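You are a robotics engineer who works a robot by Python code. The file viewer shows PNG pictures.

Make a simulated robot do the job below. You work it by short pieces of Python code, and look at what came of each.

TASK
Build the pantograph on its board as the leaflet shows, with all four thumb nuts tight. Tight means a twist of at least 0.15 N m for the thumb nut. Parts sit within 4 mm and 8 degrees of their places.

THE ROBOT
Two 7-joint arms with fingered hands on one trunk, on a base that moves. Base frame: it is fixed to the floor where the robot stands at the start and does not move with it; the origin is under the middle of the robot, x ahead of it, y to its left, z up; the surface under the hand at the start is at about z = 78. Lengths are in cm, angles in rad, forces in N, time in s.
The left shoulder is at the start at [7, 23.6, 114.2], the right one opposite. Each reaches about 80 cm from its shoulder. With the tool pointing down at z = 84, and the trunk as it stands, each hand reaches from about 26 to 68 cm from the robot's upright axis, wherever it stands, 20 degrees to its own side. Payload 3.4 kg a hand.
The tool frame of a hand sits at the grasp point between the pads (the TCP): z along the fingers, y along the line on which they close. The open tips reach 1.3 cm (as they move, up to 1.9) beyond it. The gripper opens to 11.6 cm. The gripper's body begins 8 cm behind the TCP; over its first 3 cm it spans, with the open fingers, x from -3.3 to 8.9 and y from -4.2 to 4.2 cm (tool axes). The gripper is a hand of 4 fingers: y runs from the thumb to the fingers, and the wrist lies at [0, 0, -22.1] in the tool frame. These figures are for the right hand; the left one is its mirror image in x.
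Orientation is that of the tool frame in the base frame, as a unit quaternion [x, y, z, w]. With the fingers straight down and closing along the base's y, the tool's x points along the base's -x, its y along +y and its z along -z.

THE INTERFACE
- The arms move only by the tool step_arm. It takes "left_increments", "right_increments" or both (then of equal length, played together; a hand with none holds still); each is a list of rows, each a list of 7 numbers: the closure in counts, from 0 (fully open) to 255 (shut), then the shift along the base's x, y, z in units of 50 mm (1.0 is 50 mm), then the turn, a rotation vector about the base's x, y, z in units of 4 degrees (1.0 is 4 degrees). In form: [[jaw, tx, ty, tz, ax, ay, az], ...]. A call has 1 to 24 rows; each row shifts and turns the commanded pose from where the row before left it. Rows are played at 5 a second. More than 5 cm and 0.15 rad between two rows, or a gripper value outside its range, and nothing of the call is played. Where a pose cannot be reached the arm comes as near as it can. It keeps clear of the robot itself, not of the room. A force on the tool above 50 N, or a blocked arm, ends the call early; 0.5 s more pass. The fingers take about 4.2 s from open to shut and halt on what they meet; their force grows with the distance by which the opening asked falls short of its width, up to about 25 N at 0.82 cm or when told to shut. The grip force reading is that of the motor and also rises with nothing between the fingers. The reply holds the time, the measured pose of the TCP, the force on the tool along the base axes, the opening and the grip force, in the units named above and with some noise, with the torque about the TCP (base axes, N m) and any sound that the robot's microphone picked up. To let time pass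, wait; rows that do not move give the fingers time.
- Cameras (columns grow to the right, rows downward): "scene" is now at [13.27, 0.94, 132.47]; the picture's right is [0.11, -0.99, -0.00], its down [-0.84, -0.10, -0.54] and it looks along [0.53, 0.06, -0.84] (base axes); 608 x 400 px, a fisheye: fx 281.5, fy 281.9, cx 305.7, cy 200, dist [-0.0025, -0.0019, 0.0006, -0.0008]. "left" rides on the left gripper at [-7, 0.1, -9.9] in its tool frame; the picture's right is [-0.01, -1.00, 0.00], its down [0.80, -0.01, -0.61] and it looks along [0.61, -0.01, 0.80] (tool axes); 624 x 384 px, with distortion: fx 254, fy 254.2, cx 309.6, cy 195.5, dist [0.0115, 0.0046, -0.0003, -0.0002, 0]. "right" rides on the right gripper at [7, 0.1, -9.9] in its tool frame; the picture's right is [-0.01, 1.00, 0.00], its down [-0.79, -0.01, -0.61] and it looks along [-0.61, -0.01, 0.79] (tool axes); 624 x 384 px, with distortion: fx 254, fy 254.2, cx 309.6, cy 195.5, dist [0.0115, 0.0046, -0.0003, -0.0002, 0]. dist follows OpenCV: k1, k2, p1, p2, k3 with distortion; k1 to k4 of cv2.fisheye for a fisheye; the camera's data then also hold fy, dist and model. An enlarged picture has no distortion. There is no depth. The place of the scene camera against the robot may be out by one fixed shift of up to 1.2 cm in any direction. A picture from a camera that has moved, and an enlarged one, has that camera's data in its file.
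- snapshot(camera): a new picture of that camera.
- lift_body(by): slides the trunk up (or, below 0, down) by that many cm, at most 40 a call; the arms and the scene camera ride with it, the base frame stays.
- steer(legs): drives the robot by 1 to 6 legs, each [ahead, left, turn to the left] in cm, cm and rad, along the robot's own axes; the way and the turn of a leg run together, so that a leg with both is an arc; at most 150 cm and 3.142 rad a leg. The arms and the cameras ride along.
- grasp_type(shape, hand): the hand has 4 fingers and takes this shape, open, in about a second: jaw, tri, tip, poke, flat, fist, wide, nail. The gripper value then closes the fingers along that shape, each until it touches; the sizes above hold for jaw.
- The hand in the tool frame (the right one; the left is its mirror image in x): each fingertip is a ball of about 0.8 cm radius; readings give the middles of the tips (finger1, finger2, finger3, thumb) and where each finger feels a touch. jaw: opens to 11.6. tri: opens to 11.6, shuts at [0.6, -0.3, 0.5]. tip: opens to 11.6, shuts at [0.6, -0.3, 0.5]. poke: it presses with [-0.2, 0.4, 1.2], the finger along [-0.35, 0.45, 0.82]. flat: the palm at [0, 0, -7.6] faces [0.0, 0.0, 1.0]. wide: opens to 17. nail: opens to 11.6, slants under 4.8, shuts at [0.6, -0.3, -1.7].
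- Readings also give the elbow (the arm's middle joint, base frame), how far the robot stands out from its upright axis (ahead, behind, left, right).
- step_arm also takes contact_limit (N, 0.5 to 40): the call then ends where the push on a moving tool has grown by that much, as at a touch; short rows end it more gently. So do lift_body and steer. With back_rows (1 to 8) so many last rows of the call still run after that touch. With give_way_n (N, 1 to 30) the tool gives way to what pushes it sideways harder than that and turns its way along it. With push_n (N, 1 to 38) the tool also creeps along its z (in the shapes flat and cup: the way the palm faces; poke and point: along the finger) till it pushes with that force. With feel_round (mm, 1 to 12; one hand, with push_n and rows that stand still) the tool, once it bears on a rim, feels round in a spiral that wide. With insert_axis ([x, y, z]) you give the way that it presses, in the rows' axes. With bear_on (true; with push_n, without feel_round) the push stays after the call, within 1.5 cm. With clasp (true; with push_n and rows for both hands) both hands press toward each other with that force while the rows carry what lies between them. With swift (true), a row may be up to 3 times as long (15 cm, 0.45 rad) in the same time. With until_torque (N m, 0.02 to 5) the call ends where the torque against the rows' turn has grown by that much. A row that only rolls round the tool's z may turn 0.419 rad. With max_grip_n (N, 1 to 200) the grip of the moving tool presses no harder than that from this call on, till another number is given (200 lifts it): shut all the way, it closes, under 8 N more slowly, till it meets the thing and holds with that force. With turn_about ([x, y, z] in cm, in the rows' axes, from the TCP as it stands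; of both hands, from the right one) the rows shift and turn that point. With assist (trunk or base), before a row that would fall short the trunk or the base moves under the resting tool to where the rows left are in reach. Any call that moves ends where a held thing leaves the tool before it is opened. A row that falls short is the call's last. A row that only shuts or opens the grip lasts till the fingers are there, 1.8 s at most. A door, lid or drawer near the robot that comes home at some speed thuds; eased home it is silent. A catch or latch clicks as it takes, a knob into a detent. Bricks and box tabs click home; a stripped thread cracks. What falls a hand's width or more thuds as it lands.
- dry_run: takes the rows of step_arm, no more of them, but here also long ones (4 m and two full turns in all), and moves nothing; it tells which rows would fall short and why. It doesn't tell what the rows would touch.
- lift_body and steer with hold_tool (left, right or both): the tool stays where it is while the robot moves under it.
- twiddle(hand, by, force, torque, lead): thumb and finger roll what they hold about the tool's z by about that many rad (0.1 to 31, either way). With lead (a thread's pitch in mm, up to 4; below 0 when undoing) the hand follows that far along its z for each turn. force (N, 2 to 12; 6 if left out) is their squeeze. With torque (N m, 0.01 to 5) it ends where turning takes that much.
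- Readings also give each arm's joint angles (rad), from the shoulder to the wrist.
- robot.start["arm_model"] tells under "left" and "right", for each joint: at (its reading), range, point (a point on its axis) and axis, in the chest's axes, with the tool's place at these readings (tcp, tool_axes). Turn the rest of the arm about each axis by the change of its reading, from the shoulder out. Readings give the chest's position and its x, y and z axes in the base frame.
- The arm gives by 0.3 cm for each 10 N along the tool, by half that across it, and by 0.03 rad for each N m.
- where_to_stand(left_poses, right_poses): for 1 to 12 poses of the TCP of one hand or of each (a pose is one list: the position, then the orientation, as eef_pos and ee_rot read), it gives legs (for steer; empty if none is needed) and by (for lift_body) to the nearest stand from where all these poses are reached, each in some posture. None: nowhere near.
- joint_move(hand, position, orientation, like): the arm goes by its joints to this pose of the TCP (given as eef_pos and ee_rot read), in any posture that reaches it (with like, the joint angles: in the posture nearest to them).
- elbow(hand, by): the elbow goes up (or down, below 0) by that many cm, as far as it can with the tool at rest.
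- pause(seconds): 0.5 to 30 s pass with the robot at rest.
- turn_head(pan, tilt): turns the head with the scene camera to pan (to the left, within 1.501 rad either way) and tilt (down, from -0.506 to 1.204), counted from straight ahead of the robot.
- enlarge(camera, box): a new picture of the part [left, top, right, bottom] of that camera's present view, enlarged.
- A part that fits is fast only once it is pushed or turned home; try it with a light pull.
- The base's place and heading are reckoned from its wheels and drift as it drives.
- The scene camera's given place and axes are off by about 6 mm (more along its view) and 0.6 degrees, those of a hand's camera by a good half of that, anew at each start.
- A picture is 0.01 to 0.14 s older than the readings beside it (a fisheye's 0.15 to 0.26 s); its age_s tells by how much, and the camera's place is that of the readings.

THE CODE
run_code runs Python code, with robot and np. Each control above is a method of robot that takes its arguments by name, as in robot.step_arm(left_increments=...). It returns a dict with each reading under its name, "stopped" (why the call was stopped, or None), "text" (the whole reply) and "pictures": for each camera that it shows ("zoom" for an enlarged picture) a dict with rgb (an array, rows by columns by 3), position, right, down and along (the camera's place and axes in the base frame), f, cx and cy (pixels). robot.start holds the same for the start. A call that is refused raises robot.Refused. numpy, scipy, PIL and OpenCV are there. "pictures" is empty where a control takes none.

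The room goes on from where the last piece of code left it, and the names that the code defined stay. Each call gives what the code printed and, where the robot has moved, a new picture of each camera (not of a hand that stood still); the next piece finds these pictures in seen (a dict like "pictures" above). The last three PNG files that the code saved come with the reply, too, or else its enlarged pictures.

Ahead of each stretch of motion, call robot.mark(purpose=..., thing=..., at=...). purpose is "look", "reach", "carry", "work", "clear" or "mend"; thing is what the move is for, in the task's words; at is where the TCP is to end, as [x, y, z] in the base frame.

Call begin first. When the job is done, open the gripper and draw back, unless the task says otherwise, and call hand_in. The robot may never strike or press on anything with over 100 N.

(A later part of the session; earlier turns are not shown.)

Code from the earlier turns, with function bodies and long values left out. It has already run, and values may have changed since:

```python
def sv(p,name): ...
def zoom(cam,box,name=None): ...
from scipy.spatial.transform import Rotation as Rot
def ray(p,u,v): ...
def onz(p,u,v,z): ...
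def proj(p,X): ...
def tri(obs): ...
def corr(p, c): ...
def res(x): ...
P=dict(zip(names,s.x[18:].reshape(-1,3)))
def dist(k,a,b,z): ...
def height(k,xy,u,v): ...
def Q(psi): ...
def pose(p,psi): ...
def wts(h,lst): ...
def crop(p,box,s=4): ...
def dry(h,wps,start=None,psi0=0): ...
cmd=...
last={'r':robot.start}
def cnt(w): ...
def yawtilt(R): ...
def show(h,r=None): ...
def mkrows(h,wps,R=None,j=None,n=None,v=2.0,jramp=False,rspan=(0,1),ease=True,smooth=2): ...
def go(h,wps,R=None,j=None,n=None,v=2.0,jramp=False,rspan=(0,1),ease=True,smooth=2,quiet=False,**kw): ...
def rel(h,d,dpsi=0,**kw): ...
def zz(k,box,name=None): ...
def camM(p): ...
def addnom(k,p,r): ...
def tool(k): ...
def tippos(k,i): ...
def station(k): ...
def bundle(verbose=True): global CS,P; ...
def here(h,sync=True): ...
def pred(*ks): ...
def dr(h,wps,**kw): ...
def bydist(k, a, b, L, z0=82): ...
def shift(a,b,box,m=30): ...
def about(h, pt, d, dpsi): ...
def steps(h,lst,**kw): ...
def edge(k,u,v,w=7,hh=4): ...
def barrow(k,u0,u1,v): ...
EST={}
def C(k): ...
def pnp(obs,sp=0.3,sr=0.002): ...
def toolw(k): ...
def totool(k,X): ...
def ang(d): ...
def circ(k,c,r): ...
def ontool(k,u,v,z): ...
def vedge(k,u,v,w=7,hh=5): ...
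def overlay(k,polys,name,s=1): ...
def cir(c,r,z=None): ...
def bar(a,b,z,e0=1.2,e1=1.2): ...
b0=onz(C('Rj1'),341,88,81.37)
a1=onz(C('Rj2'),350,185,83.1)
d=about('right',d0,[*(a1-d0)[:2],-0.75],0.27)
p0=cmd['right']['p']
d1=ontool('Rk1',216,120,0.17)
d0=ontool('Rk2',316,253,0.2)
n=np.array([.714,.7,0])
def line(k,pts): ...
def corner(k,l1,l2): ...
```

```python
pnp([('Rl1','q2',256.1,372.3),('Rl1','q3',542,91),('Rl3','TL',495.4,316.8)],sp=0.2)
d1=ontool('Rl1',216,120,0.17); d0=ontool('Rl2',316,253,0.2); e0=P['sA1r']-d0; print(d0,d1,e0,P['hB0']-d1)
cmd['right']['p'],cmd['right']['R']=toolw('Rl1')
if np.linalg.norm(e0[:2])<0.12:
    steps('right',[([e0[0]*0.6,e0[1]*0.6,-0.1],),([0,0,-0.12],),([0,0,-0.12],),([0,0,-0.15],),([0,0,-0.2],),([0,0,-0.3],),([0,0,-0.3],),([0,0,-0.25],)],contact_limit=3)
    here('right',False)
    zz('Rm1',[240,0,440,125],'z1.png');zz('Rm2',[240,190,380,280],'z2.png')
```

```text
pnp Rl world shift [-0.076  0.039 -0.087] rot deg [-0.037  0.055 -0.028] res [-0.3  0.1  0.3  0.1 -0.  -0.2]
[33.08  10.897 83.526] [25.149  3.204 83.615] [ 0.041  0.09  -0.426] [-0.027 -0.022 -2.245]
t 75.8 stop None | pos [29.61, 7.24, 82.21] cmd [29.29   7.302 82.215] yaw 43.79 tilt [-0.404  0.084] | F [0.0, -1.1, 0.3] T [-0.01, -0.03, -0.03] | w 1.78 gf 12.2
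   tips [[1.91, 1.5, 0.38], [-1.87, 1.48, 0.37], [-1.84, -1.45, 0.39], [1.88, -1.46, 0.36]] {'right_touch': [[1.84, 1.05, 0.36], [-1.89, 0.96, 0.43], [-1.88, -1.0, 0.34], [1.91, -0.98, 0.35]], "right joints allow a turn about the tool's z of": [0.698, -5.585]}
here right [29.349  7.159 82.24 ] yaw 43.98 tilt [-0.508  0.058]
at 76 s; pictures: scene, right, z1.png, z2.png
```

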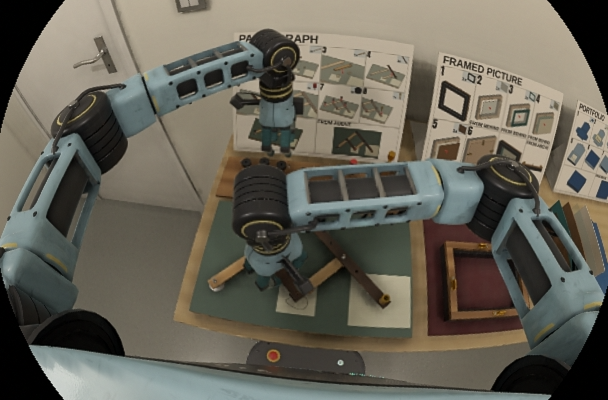

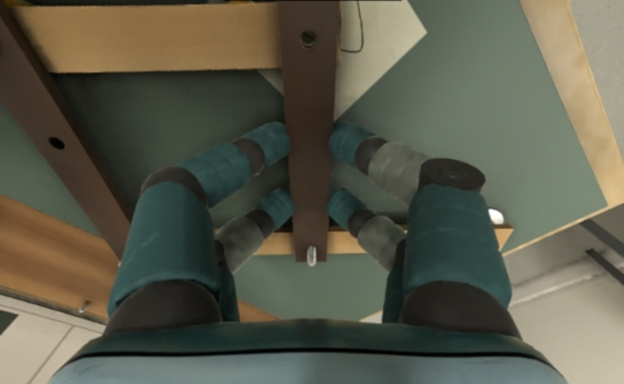

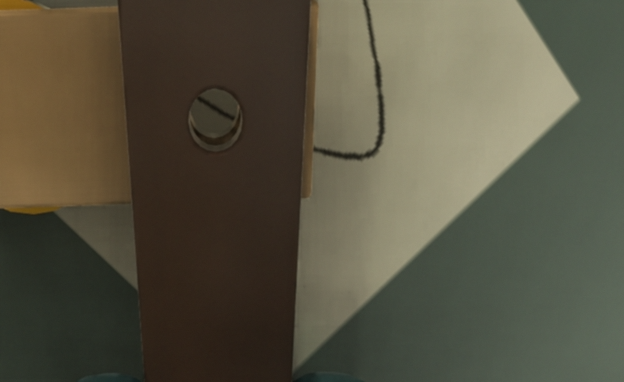

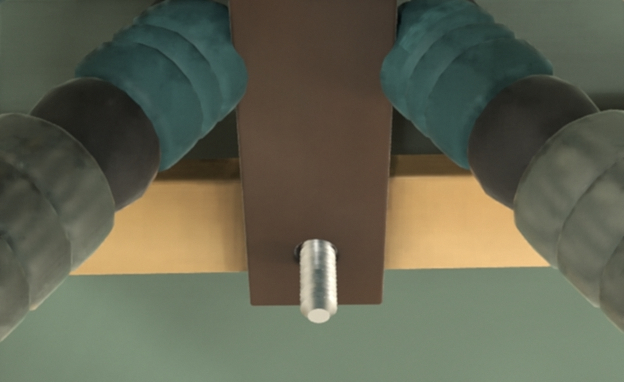

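```python
steps('right',[([0,0,-0.12],),([0,0,-0.12],),([0,0,-0.1],),([0,0,-0.1],),([0,0,0],)],contact_limit=2.5)
here('right',False)
zz('Rn1',[260,8,364,72],'z1.png');zz('Rn2',[240,190,380,280],'z2.png')
```

```text
t 77.2 stop stopped in row 5 (right hand): the force on the tool changed by as much as was asked; the commanded pose now lies on the row's line, as far along as the tool got | pos [29.46, 7.3, 82.19] cmd [29.29   7.302 81.775] yaw 43.94 tilt [-0.298  0.127] | F [-0.1, -0.3, 2.2] T [0.02, -0.04, -0.01] | w 1.78 gf 11.7
   tips [[1.91, 1.5, 0.38], [-1.87, 1.48, 0.37], [-1.84, -1.45, 0.39], [1.88, -1.46, 0.36]] {'right_touch': [[1.89, 1.04, 0.42], [-1.83, 0.98, 0.41], [-1.83, -1.0, 0.47], [1.85, -1.11, 0.46]], "right joints allow a turn about the tool's z of": [0.698, -5.585], 'stopped in row 5 (right hand)': "the force on the tool changed by as much as was asked; the commanded pose now lies on the row's line, as far along as the tool got"}
here right [29.42   7.042 82.032] yaw 43.91 tilt [-0.359  0.169]
at 77 s; pictures: scene, z1.png, z2.png
```

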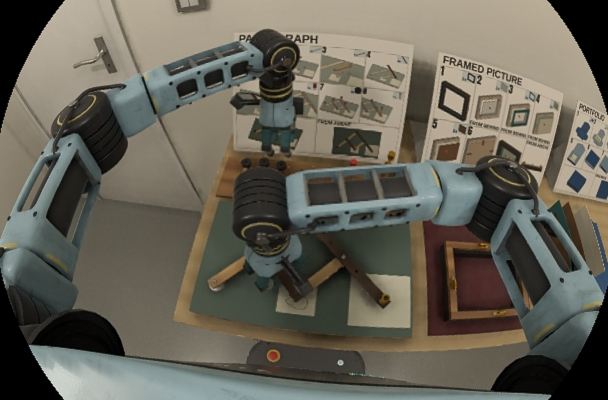

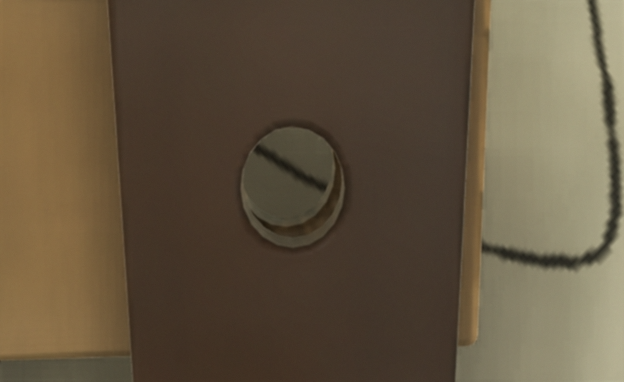

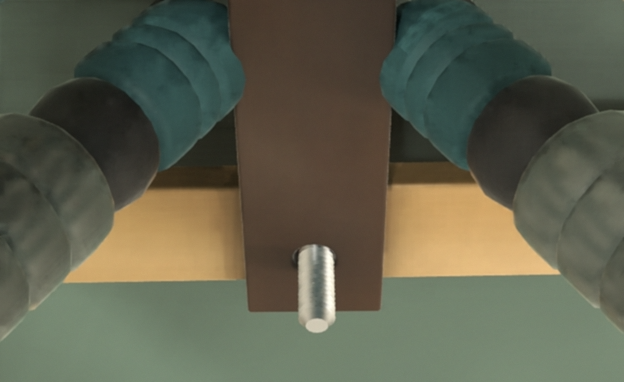

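```python
here('right')
robot.mark(purpose='clear',thing='short dark bar',at=[29.4,7.1,87])
steps('right',[([0,0,0],0,cnt(3.0)),([0,0,0],)])
zz('Ro1',[260,8,364,72],'z1.png')
robot.mark(purpose='reach',thing='red pin',at=[55.8,-5.6,82.6])
wp=[[29.42,7.05,88],[42,-3,88.5],[55.8,-5.6,87.5]]
print(dr('right',wp,R=50,rspan=(0.2,0.9),n=18))
go('right',wp,R=50,rspan=(0.2,0.9),n=18)
r=robot.grasp_type(shape='tri',hand='right'); last['r']=r; cmd['right']['j']=0; show('right')
zz('Sx',[245,230,325,315],'z2.png')
```

```text
here right [29.42   7.042 82.032] yaw 43.91 tilt [-0.359  0.169]
t 78.3 stop None | pos [29.46, 7.27, 82.18] cmd [29.42   7.042 82.032] yaw 43.90 tilt [-0.341  0.233] | F [-0.6, 0.5, -0.4] T [-0.01, -0.04, -0.03] | w 3.07 gf 0.2
   tips [[1.98, 2.23, 0.42], [-1.82, 2.33, 0.46], [-1.87, -2.35, 0.44], [1.93, -2.28, 0.44]] {'left_mean force': [-0.09, 0.08, 0.0], 'right_mean force': [0.14, -0.33, 0.97], "right joints allow a turn about the tool's z of": [0.698, -5.585]}
every row is in reach
right fingertips at the last pose, as now bent (base frame): [[52.9, -5.4, 87.1], [55.3, -2.5, 87.1], [58.8, -5.5, 87.0], [56.4, -8.4, 87.1]]
t 82.4 stop None | pos [56.01, -5.38, 87.55] cmd [55.8 -5.6 87.5] yaw 49.80 tilt [0. 0.] | F [-0.1, -0.6, 0.3] T [0.01, 0.0, 0.0] | w 3.08 gf 0.1
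   tips [[1.98, 2.23, 0.42], [-1.82, 2.33, 0.46], [-1.87, -2.35, 0.44], [1.93, -2.28, 0.44]] {"right joints allow a turn about the tool's z of": [1.396, -4.538]}
t 83.3 stop None | pos [55.99, -5.36, 87.54] cmd [55.8 -5.6 87.5] yaw 49.80 tilt [0. 0.] | F [-0.1, 0.4, -0.4] T [-0.01, -0.02, 0.0] | w 11.4 gf 0.2
   tips [[1.91, 6.35, 0.5], [-1.93, 6.4, 0.49], [-1.9, -6.41, 0.53], [1.97, -6.52, 0.57]] {}
at 83 s; pictures: scene, right, z1.png, z2.png
```

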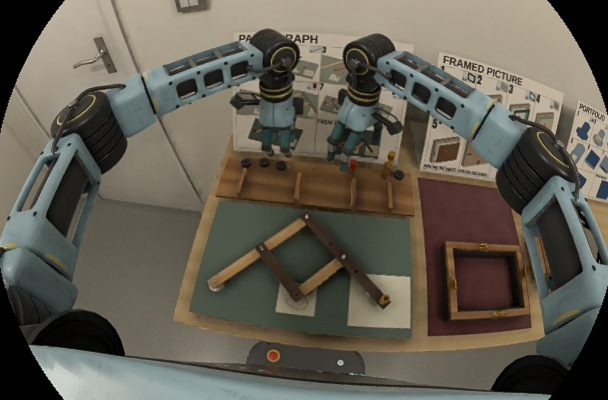

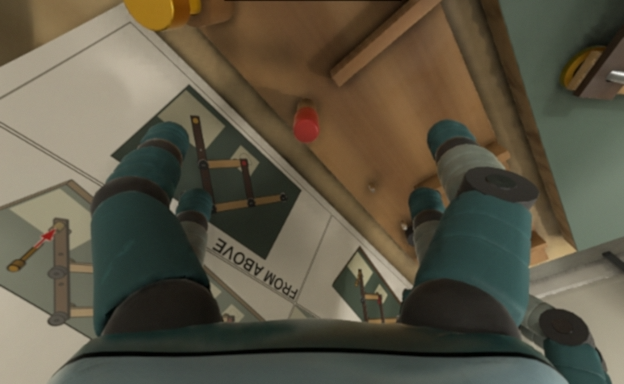

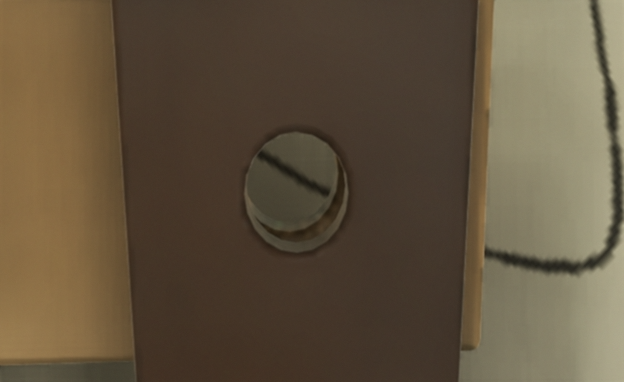

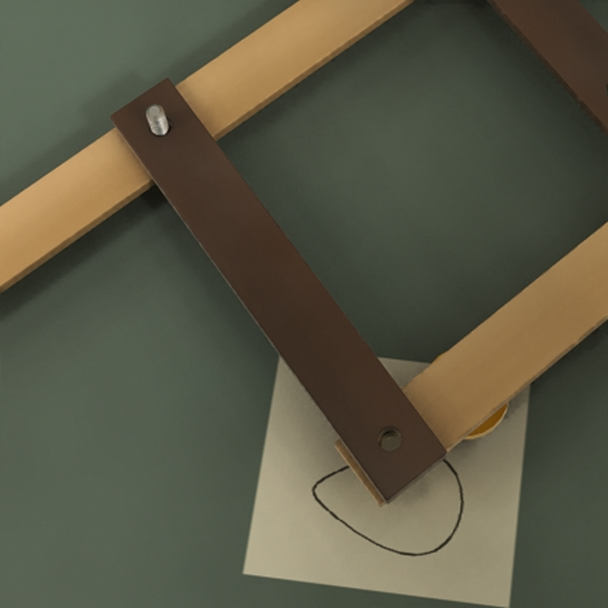

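```python
here('right')
zz('Rp1',[255,85,359,149],'z1.png'); pred('Rp1')
go('right',[55.8,-5.6,85.6],j=cnt(2.8),n=15,contact_limit=4)
here('right',False)
zz('Rq1',[220,90,420,215],'z2.png'); pred('Rq1')
```

```text
here right [55.872 -5.579 87.469] yaw 49.84 tilt [-0.113 -0.021]
Rp1 {'red': [313.0, 293.0]}
t 88.0 stop None | pos [55.71, -5.37, 85.74] cmd [55.8 -5.6 85.6] yaw 49.90 tilt [-0.048  0.104] | F [0.5, 0.2, -1.0] T [0.03, -0.02, 0.01] | w 2.75 gf 0.0
   tips [[1.93, 2.14, 0.55], [-2.0, 2.17, 0.42], [-1.94, -2.23, 0.48], [1.91, -2.14, 0.5]] {"right joints allow a turn about the tool's z of": [1.396, -4.538]}
here right [55.801 -5.523 85.796] yaw 49.99 tilt [ 0.023 -0.059]
Rq1 {'red': [268.0, 172.0]}
at 88 s; pictures: scene, right, z1.png, z2.png
```

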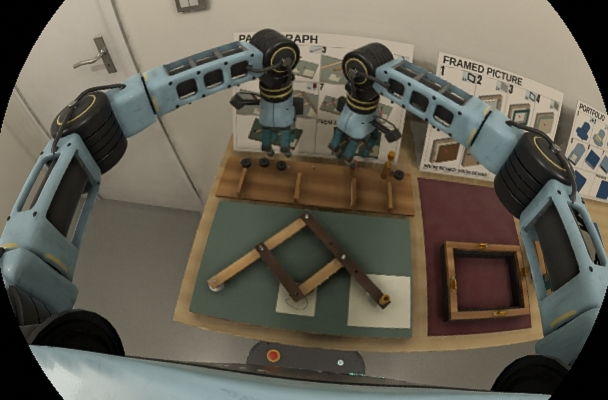

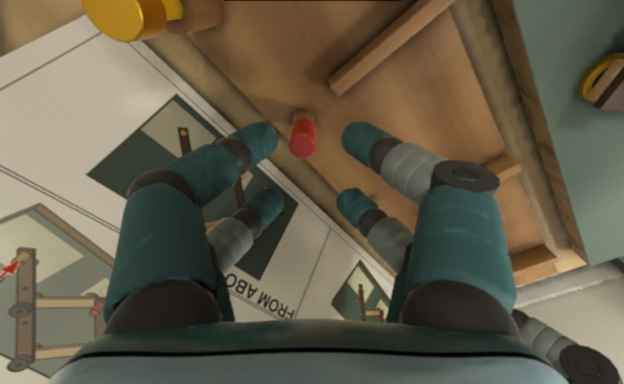

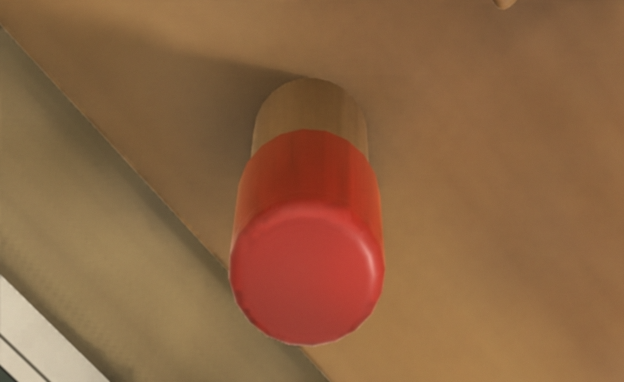

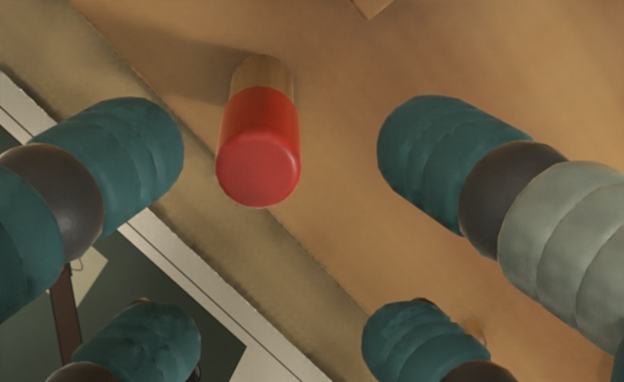

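```python
rp=onz(C('Rq1'),258,169,82.93); print(rp,dist('Rq1',(215.5,169),(301,169),82.93),onz(C('Rp1'),307,274,82.93),dist('Rp1',(229,274),(385,274),82.93))
print('cap len',height('Rq1',onz(C('Rq1'),260,130,82.93),261,87))
here('right')
def tcp_for(h,pt,R,off=None):
    off=np.array([1.9 if h=='right' else -1.9,0.02,0.45]) if off is None else np.array(off)
    R=Q(R) if np.isscalar(R) else R
    return np.array(pt)-R.apply(off)
T=tcp_for('right',[rp[0],rp[1],82.15],50); print(T)
robot.mark(purpose='reach',thing='red pin',at=T.tolist())
go('right',[T+[0,0,1.8],T],R=50,n=8,contact_limit=3)
here('right',False)
zz('Rr1',[240,90,380,180],'z1.png')
```

```text
[55.893 -6.156 82.93 ] 1.5720226416359595 [55.707 -6.186 82.93 ] 1.5948125444648653
cap len [55.38  -6.719 80.846]
here right [55.801 -5.523 85.796] yaw 49.99 tilt [ 0.023 -0.059]
[57.129 -4.714 82.6  ]
t 90.1 stop None | pos [57.21, -4.69, 82.42] cmd [57.129 -4.714 82.6  ] yaw 49.90 tilt [-0.104 -0.048] | F [-0.3, -0.4, -0.5] T [-0.01, 0.02, -0.01] | w 2.75 gf 0.1
   tips [[1.93, 2.14, 0.55], [-2.0, 2.17, 0.42], [-1.94, -2.23, 0.48], [1.91, -2.14, 0.5]] {"right joints allow a turn about the tool's z of": [1.571, -4.363]}
here right [57.057 -4.67  82.456] yaw 49.84 tilt [-0.143 -0.03 ]
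at 90 s; pictures: scene, right, z1.png
```

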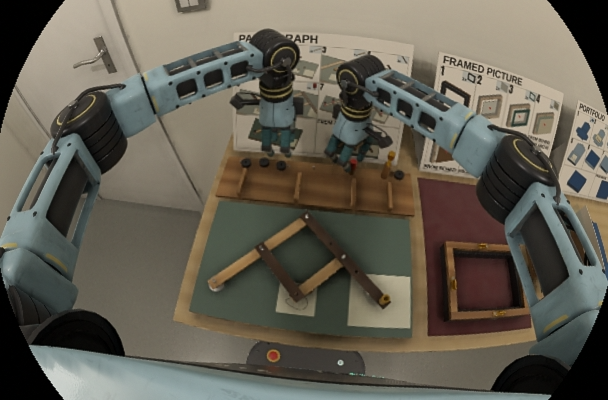

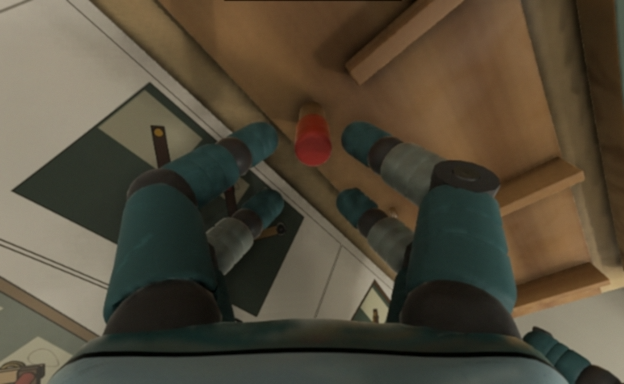

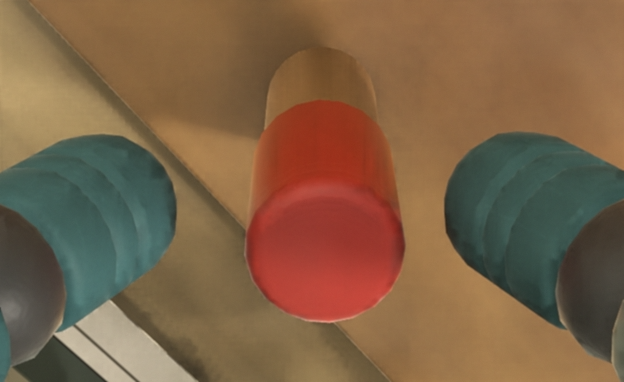

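```python
z=bydist('Rr1',(245,246),(405,246),1.59); print(z)
for zz_ in(z+0.1,82.93): print(totool('Rr1',onz(C('Rr1'),325,253,zz_)))
print(tri([(C('Rr1'),325,253),(C('Rp1'),307,274),(C('Rq1'),258,169)]))
print(totool('Rr1',ontool('Rr1',104,207,0.5)),totool('Rr1',ontool('Rr1',517,204,0.5)))
```

```text
82.91721467307445
[ 1.913  0.085 -0.557]
[ 1.868  0.086 -0.47 ]
(array([55.089, -6.929, 85.172]), [np.float64(0.016311599319554032), np.float64(0.03999548742951501), np.float64(0.04359268972596198)])
[ 1.928 -2.256  0.5  ] [1.934 2.14  0.5  ]
at 90 s; pictures: none, as the robot has not moved
```

```python
here('right')
steps('right',[([-0.075,0.065,0],0,cnt(2.0)),([0,0,0],0,255),([0,0,0],),([0,0,0],)],max_grip_n=6)
here('right',False)
zz('Rs1',[240,90,380,180],'z1.png')
```

```text
here right [57.057 -4.67  82.456] yaw 49.84 tilt [-0.143 -0.03 ]
t 92.2 stop None | pos [57.18, -4.47, 82.44] cmd [56.982 -4.605 82.456] yaw 49.80 tilt [-0.104 -0.048] | F [0.7, -0.1, -0.2] T [0.01, 0.0, 0.03] | w 0.74 gf 5.5
   tips [[1.89, 1.37, 0.51], [-1.88, 0.55, 0.28], [-1.94, -0.59, 0.42], [1.93, -1.33, 0.44]] {'left_mean force': [-0.26, 0.05, -0.04], 'right_mean force': [0.17, -0.24, -0.29], 'right_touch': [[1.99, 0.81, 0.58], None, None, [1.92, -0.69, 0.52]], "right joints allow a turn about the tool's z of": [1.571, -4.363]}
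here right [57.075 -4.63  82.52 ] yaw 49.87 tilt [-0.078 -0.044]
at 92 s; pictures: scene, right, z1.png
```

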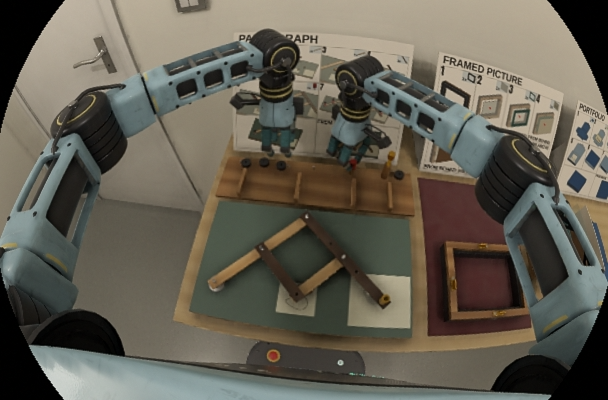

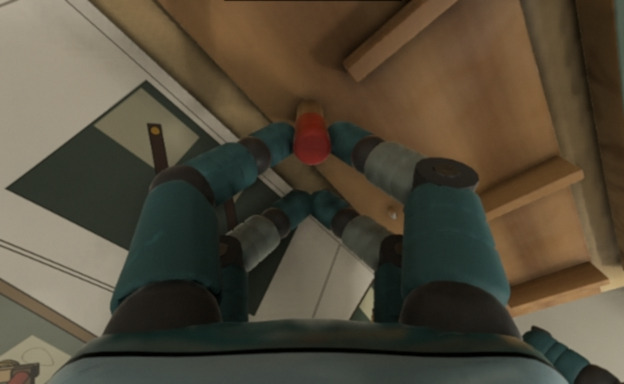

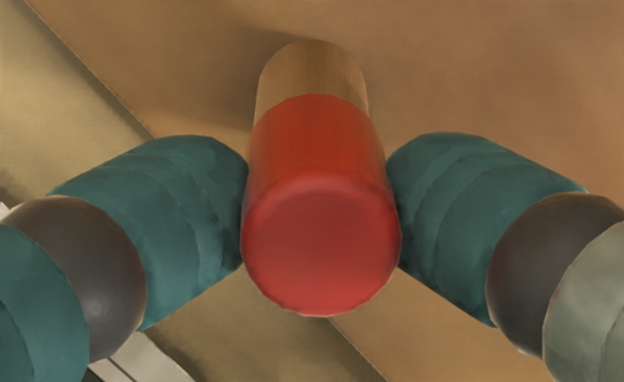

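```python
EST['Sx']=np.zeros(6); pnp([('Sx','q3',243,573),('Sx','q4',509,607)],sp=0.05)
P['hD1']=onz(C('Sx'),390,439,81.8); print(P['hD1'])
TP_=tcp_for('right',[P['hD1'][0],P['hD1'][1],82.9],50)
robot.mark(purpose='carry',thing='red pin',at=TP_.tolist())
here('right')
rel('right',[0,0,4.0],n=7,contact_limit=4)
here('right',False)
zz('Rt1',[240,70,380,180],'z1.png'); zz('Sy',[330,130,380,180],'z2.png'); here('left',False); zz('Lo1',[260,260,380,345],'z3.png')
```

```text
pnp Sx world shift [ 0.001 -0.005 -0.004] rot deg [-0.029 -0.002  0.025] res [ 0.3  0.5 -0.2 -0.5]
[25.151  3.264 81.8  ]
here right [57.075 -4.63  82.52 ] yaw 49.87 tilt [-0.078 -0.044]
t 94.4 stop None | pos [56.96, -4.5, 86.38] cmd [57.075 -4.63  86.52 ] yaw 49.80 tilt [-0.104 -0.048] | F [-0.6, 0.4, -0.5] T [0.01, 0.01, 0.01] | w 0.74 gf 6.5
   tips [[1.89, 1.37, 0.51], [-1.88, 0.55, 0.28], [-1.94, -0.59, 0.42], [1.93, -1.33, 0.44]] {'right_touch': [[1.94, 0.8, 0.45], None, None, [1.93, -0.7, 0.45]], "right joints allow a turn about the tool's z of": [1.396, -4.538]}
here right [56.989 -4.582 86.415] yaw 49.86 tilt [-0.061 -0.107]
here left [55.025 10.477 87.457] yaw 90.04 tilt [-0.115  0.271]
at 94 s; pictures: scene, right, z1.png, z2.png, z3.png
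```

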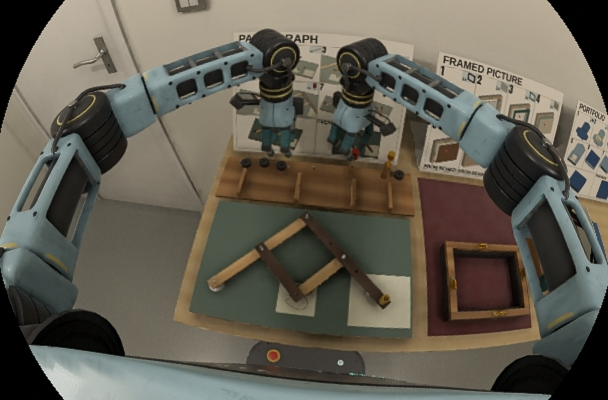

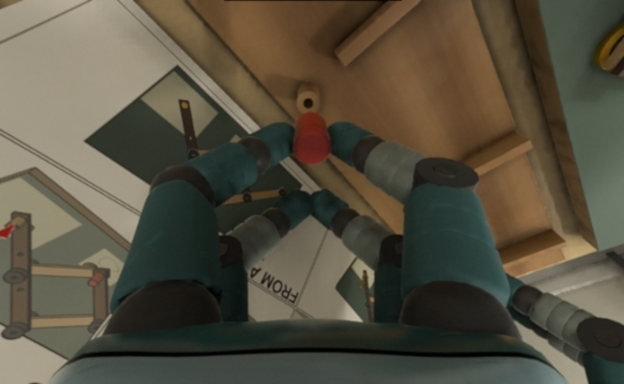

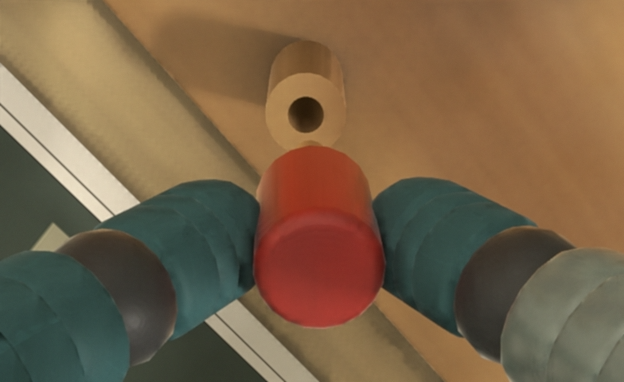

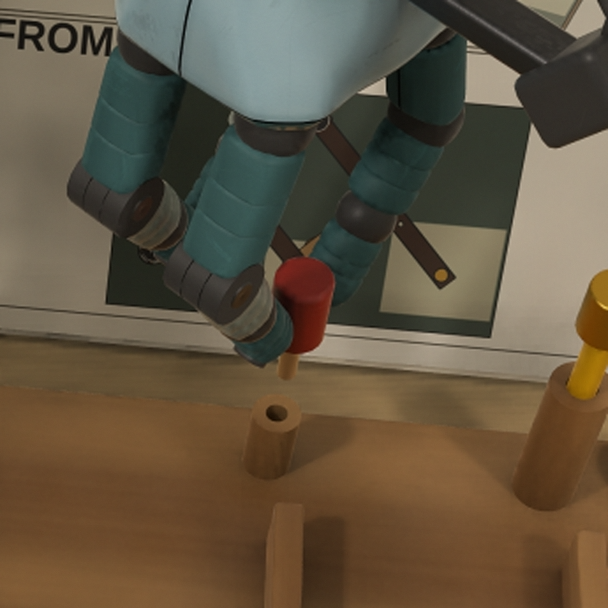

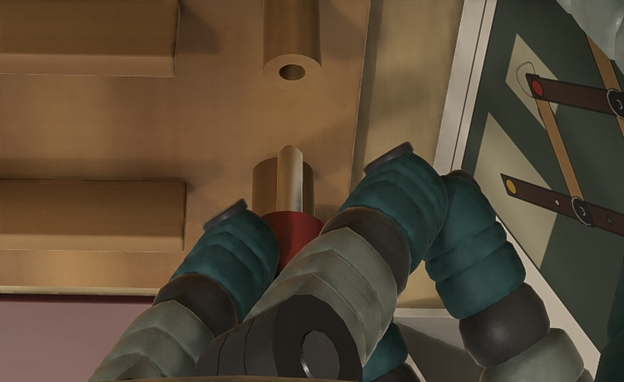

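```python
top=ontool('Rt1',319,268,-0.45); print('top',top,totool('Rt1',top))
print('scene top',height('Sy',top,305,278),'tip',height('Sy',top,286,376),'holder',height('Sy',top,277,413))
print('left tip',height('Lo1',top,290,148),'holder',height('Lo1',top,292,72),'cap bottom',height('Lo1',top,289,228))
for z in(3.0,3.2,3.4): print(totool('Rt1',ontool('Rt1',310,141,z)))
print('holder in tool',totool('Rt1',onz(C('Rt1'),306,114,80.85)))
here('right')
T=tcp_for('right',[P['hD1'][0],P['hD1'][1],81.8+1.3],50,off=[1.9,0.0,3.3]); print(T)
wp=[[52,-3.5,89],[34,3,89],T]
print(dr('right',wp,R=50,n=18))
```

```text
top [55.687 -6.06  86.869] [ 1.97   0.042 -0.45 ]
scene top [55.705 -5.939 86.58 ] tip [55.694 -6.016 82.62 ] holder [55.697 -5.998 80.992]
left tip [55.697 -6.06  82.655] holder [55.764 -6.057 80.667] cap bottom [55.659 -6.061 84.513]
[ 2.329 -0.062  3.   ]
[ 2.26  -0.062  3.2  ]
[ 2.191 -0.062  3.4  ]
holder in tool [ 1.921 -0.132  5.569]
here right [56.989 -4.582 86.415] yaw 49.86 tilt [-0.061 -0.107]
[26.372  4.72  86.4  ]
every row is in reach
right fingertips at the last pose, as now bent (base frame): [[24.1, 4.2, 86.0], [27.1, 6.6, 86.3], [28.1, 5.8, 86.2], [26.1, 2.5, 86.0]]
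at 94 s; pictures: scene
```

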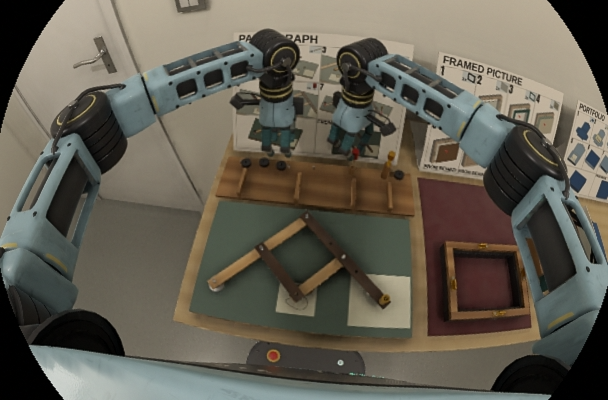

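```python
PINTIP=np.array([1.9,-0.05,3.65])
T=tcp_for('right',[P['hD1'][0],P['hD1'][1],81.8+1.5],50,off=PINTIP)
go('right',[[53,-3.5,89],[33,3.3,89],T],R=50,n=18)
here('right',False)
zz('Ru1',[260,75,364,139],'z1.png'); zz('Ru2',[220,20,440,200],'z2.png'); zz('Sz',[275,265,325,315],'z3.png'); pred('Ru1','Ru2','Sz')
```

```text
t 98.5 stop None | pos [26.17, 4.77, 87.17] cmd [26.334  4.752 86.95 ] yaw 50.31 tilt [0.061 0.409] | F [-0.5, 0.7, -0.6] T [0.03, 0.04, -0.03] | w 0.73 gf 6.6
   tips [[1.89, 1.37, 0.51], [-1.88, 0.55, 0.28], [-1.94, -0.59, 0.42], [1.93, -1.33, 0.44]] {'right_touch': [[1.9, 0.85, 0.47], None, None, [1.89, -0.72, 0.46]], "right joints allow a turn about the tool's z of": [0.524, -5.585]}
here right [26.05   4.764 87.135] yaw 50.34 tilt [-0.027  0.396]
Ru1 {'r3': [40.0, 125.0], 'hB0': [271.0, 169.0], 'hD1': [274.0, 191.0]}
Ru2 {'r3': [177.0, 160.0], 'q1': [119.0, 127.0], 'q2': [268.0, 288.0], 'q3': [414.0, 180.0], 'hB0': [259.0, 176.0], 'hD1': [260.0, 184.0]}
Sz {'r3': [374.0, 273.0], 'q1': [454.0, 252.0], 'q2': [146.0, 215.0], 'q3': [100.0, 498.0], 'q4': [429.0, 539.0], 'hB0': [286.0, 338.0], 'hD1': [282.0, 331.0]}
at 98 s; pictures: scene, right, z1.png, z2.png, z3.png
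```

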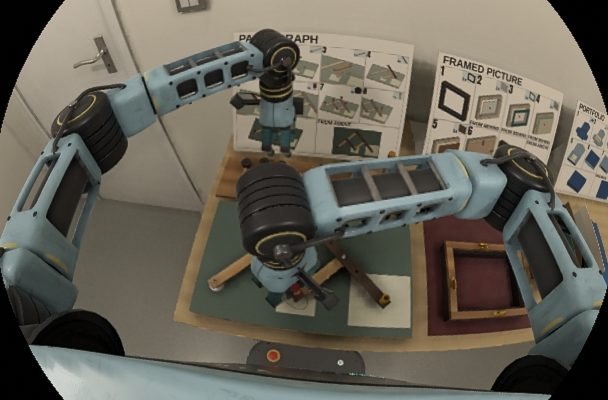

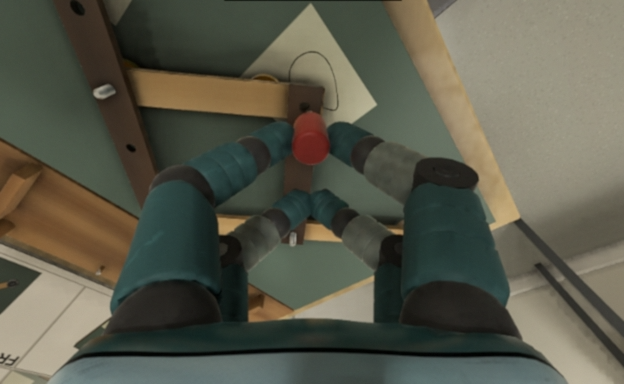

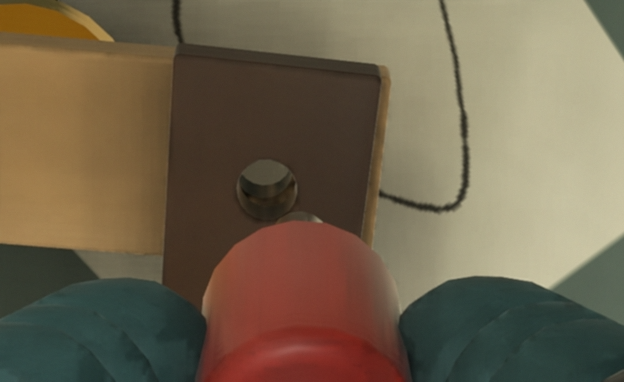

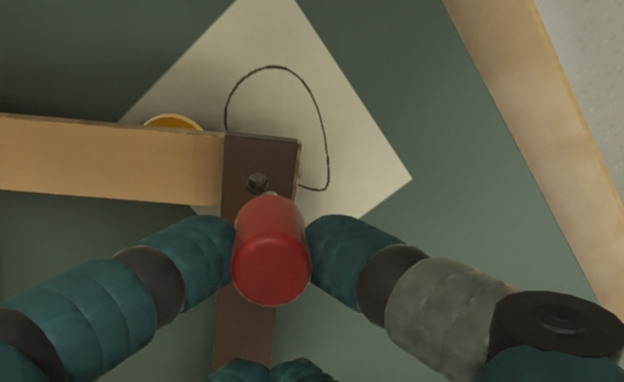

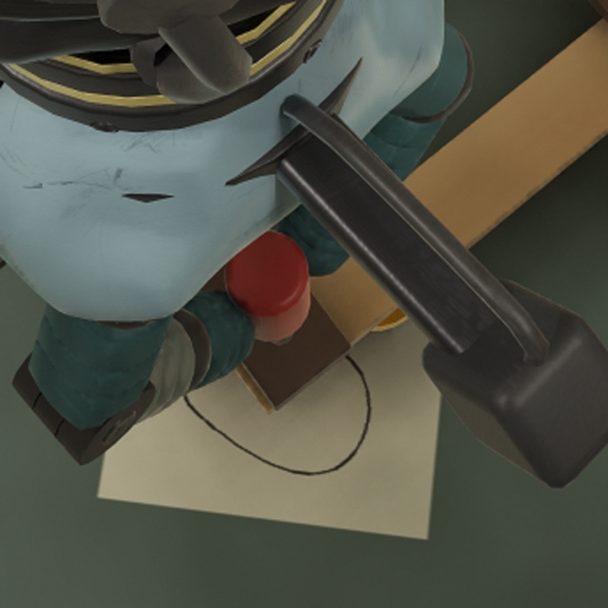

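```python
hole=onz(C('Ru1'),267,189.5,81.8); tip=ontool('Ru1',300,239,3.4); print(hole,tip,totool('Ru1',tip),hole-tip)
pnp([('Ru2','q3',412,179),('Ru1','hD1',267,189.5)],sp=0.1)
here('right')
e=hole-tip
steps('right',[([e[0]*0.6,e[1]*0.6,-0.3],),([e[0]*0.4,e[1]*0.4,-0.5],),([0,0,-0.4],)])
here('right',False)
zz('Rv1',[260,75,364,139],'z1.png'); zz('Rv2',[220,0,440,200],'z2.png'); pred('Rv1','Rv2')
```

```text
[25.198  3.206 81.8  ] [24.827  3.262 83.725] [ 1.954 -0.033  3.4  ] [ 0.371 -0.056 -1.925]
pnp Ru world shift [-0.041  0.053 -0.002] rot deg [ 0.027  0.013 -0.009] res [-0.1  0.5  0.1 -0.1]
here right [26.05   4.764 87.135] yaw 50.34 tilt [-0.027  0.396]
t 99.5 stop None | pos [26.7, 4.86, 85.96] cmd [26.421  4.708 85.935] yaw 50.31 tilt [0.061 0.409] | F [0.1, 0.2, -0.1] T [0.02, 0.01, -0.02] | w 0.73 gf 5.9
   tips [[1.89, 1.37, 0.51], [-1.88, 0.55, 0.28], [-1.94, -0.59, 0.42], [1.93, -1.33, 0.44]] {'right_touch': [[1.9, 0.82, 0.49], None, None, [1.88, -0.87, 0.48]], "right joints allow a turn about the tool's z of": [0.524, -5.585]}
here right [26.686  4.635 85.944] yaw 50.41 tilt [-0.012  0.375]
Rv1 {'r3': [79.0, 128.0], 'hB0': [330.0, 177.0], 'hD1': [334.0, 200.0]}
Rv2 {'r3': [202.0, 183.0], 'q1': [146.0, 151.0], 'q2': [287.0, 305.0], 'q3': [431.0, 202.0], 'hB0': [283.0, 198.0], 'hD1': [285.0, 206.0]}
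at 100 s; pictures: scene, right, z1.png, z2.png
```

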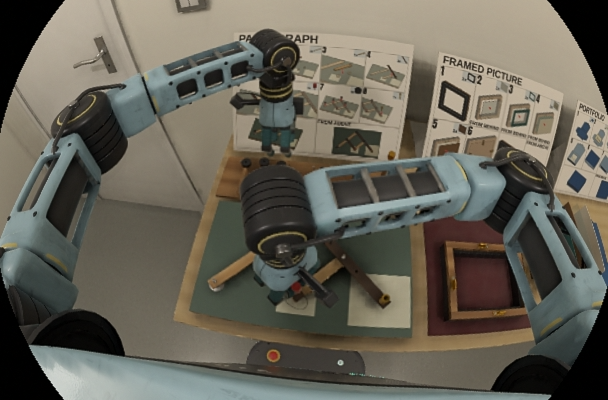

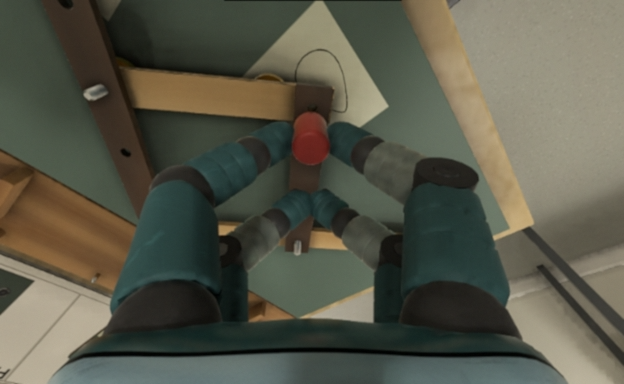

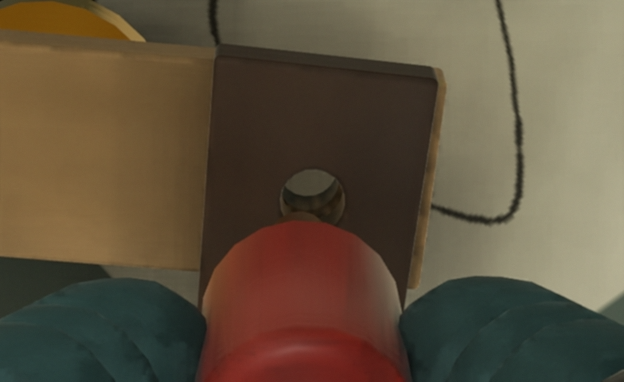

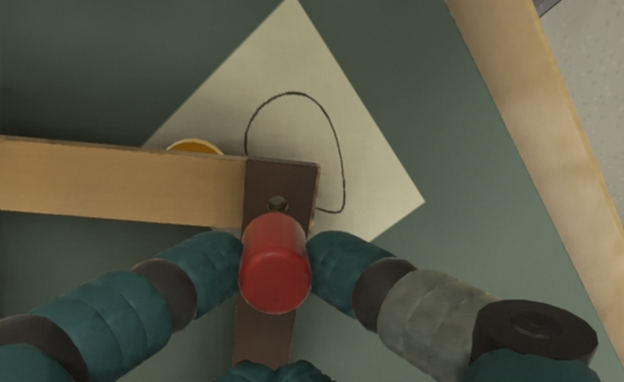

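```python
hole=onz(C('Rv1'),312,202,81.8); tip=ontool('Rv1',300,239,3.4); e=hole-tip; print(hole,tip,e)
here('right')
steps('right',[([e[0]*0.8,e[1]*0.8,-0.15],),([0,0,-0.25],)])
here('right',False)
zz('Rw1',[260,75,364,139],'z1.png')
```

```text
[25.32   3.142 81.8  ] [25.465  3.131 82.534] [-0.144  0.011 -0.734]
here right [26.686  4.635 85.944] yaw 50.41 tilt [-0.012  0.375]
t 100.3 stop None | pos [26.65, 4.75, 85.51] cmd [26.57   4.644 85.544] yaw 50.31 tilt [0.061 0.409] | F [-0.7, 0.3, -0.9] T [-0.02, 0.02, 0.0] | w 0.73 gf 5.6
   tips [[1.89, 1.37, 0.51], [-1.88, 0.55, 0.28], [-1.94, -0.59, 0.42], [1.93, -1.33, 0.44]] {'right_touch': [[1.97, 0.81, 0.54], None, None, [1.94, -0.84, 0.45]], "right joints allow a turn about the tool's z of": [0.524, -5.585]}
here right [26.583  4.672 85.53 ] yaw 50.36 tilt [-0.054  0.264]
at 100 s; pictures: scene, right, z1.png
```

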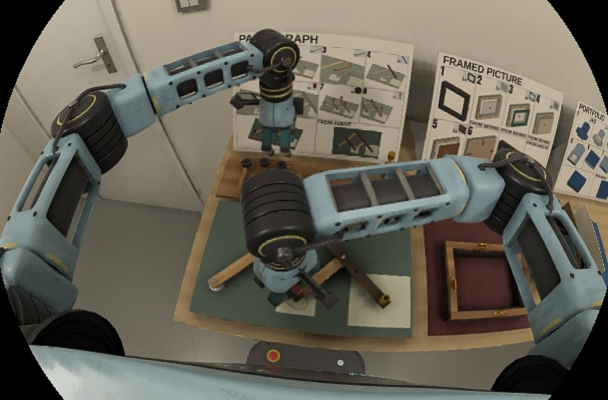

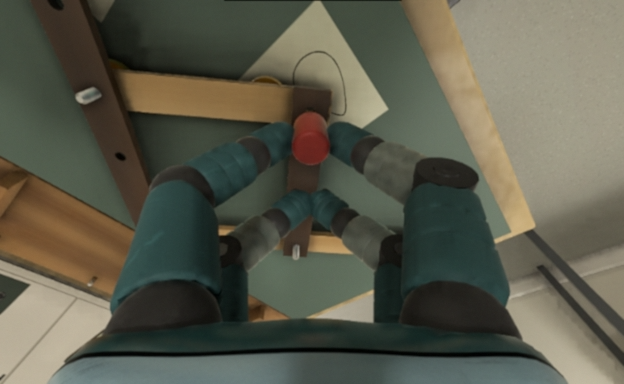

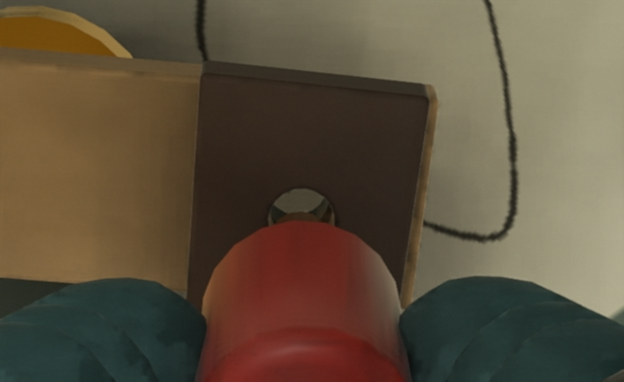

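```python
steps('right',[([0,0,-0.15],),([0,0,-0.2],),([0,0,-0.2],),([0,0,-0.2],),([0,0,-0.25],),([0,0,-0.3],),([0,0,-0.2],)],contact_limit=2.5)
here('right',False)
zz('Rx1',[240,70,380,180],'z1.png'); zz('SA',[275,265,325,315],'z2.png')
```

```text
t 102.1 stop None | pos [26.56, 4.8, 84.1] cmd [26.57   4.644 84.044] yaw 50.31 tilt [0.061 0.409] | F [-0.3, 0.0, 0.3] T [0.01, -0.01, -0.03] | w 0.73 gf 6.1
   tips [[1.89, 1.37, 0.51], [-1.88, 0.55, 0.28], [-1.94, -0.59, 0.42], [1.93, -1.33, 0.44]] {'right_touch': [[1.86, 0.85, 0.53], None, None, [1.88, -0.82, 0.56]], "right joints allow a turn about the tool's z of": [0.524, -5.585]}
here right [26.526  4.596 83.973] yaw 50.25 tilt [-0.097  0.334]
at 102 s; pictures: scene, right, z1.png, z2.png
```

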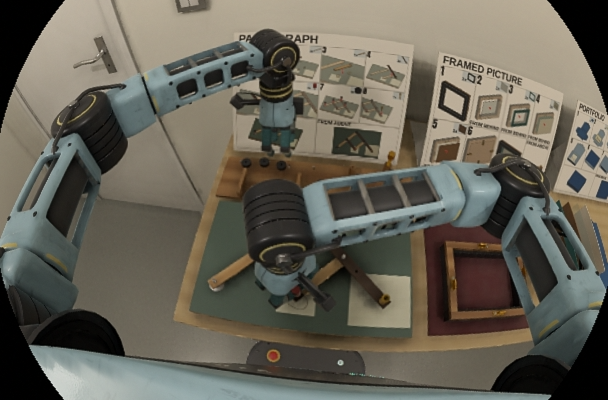

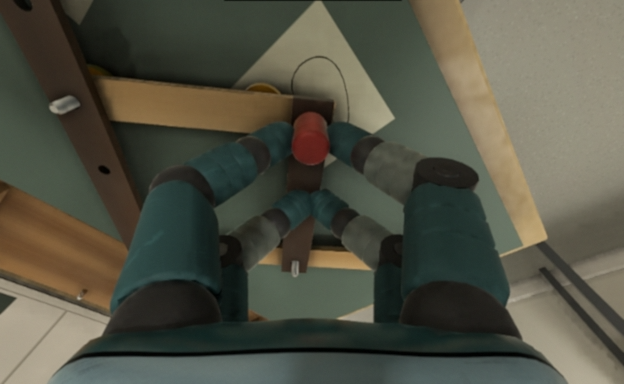

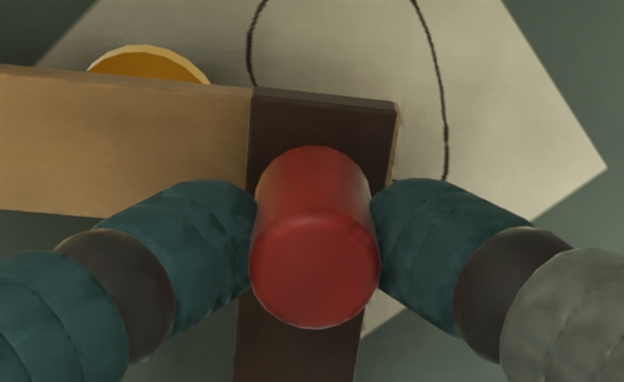

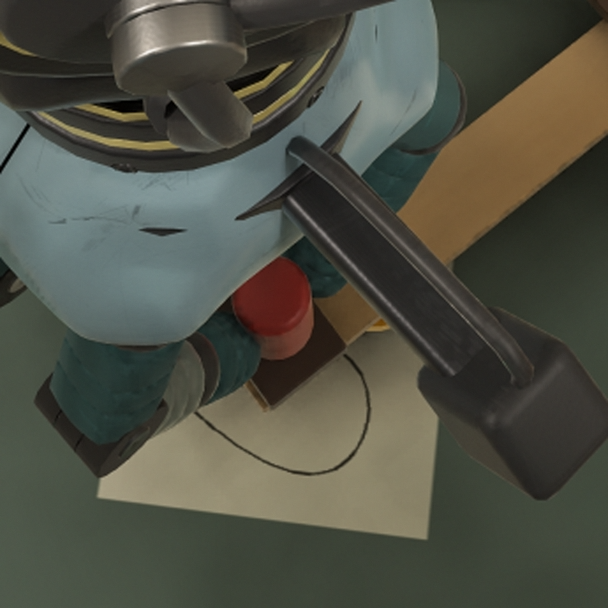

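```python
steps('right',[([0.02,0,-0.2],),([0,0,-0.15],),([0,0,-0.12],),([0,0,-0.1],),([0,0,-0.1],),([0,0,0],)],contact_limit=2)
here('right',False)
zz('Ry1',[240,70,380,180],'z1.png')
here('left',False); zz('Lp1',[0,200,150,300],'z2.png'); print(shift('Ln4','Lp1',(295,265,370,335)))
```

```text
t 103.7 stop stopped in row 5 (right hand): the force on the tool changed by as much as was asked; the commanded pose now lies on the row's line, as far along as the tool got | pos [26.6, 4.88, 83.57] cmd [26.59   4.644 83.374] yaw 50.21 tilt [0.007 0.256] | F [-0.2, -0.5, 0.8] T [-0.04, 0.03, 0.03] | w 0.74 gf 6.3
   tips [[1.89, 1.37, 0.51], [-1.88, 0.55, 0.28], [-1.94, -0.59, 0.42], [1.93, -1.33, 0.44]] {'right_touch': [[1.9, 0.81, 0.44], None, None, [1.87, -0.7, 0.49]], "right joints allow a turn about the tool's z of": [0.524, -5.585], 'stopped in row 5 (right hand)': "the force on the tool changed by as much as was asked; the commanded pose now lies on the row's line, as far along as the tool got"}
here right [26.649  4.695 83.534] yaw 50.34 tilt [-0.036  0.289]
here left [55.013 10.477 87.447] yaw 90.03 tilt [-0.12   0.271]
(-5, 2, 0.94)
at 104 s; pictures: scene, right, z1.png, z2.png
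```

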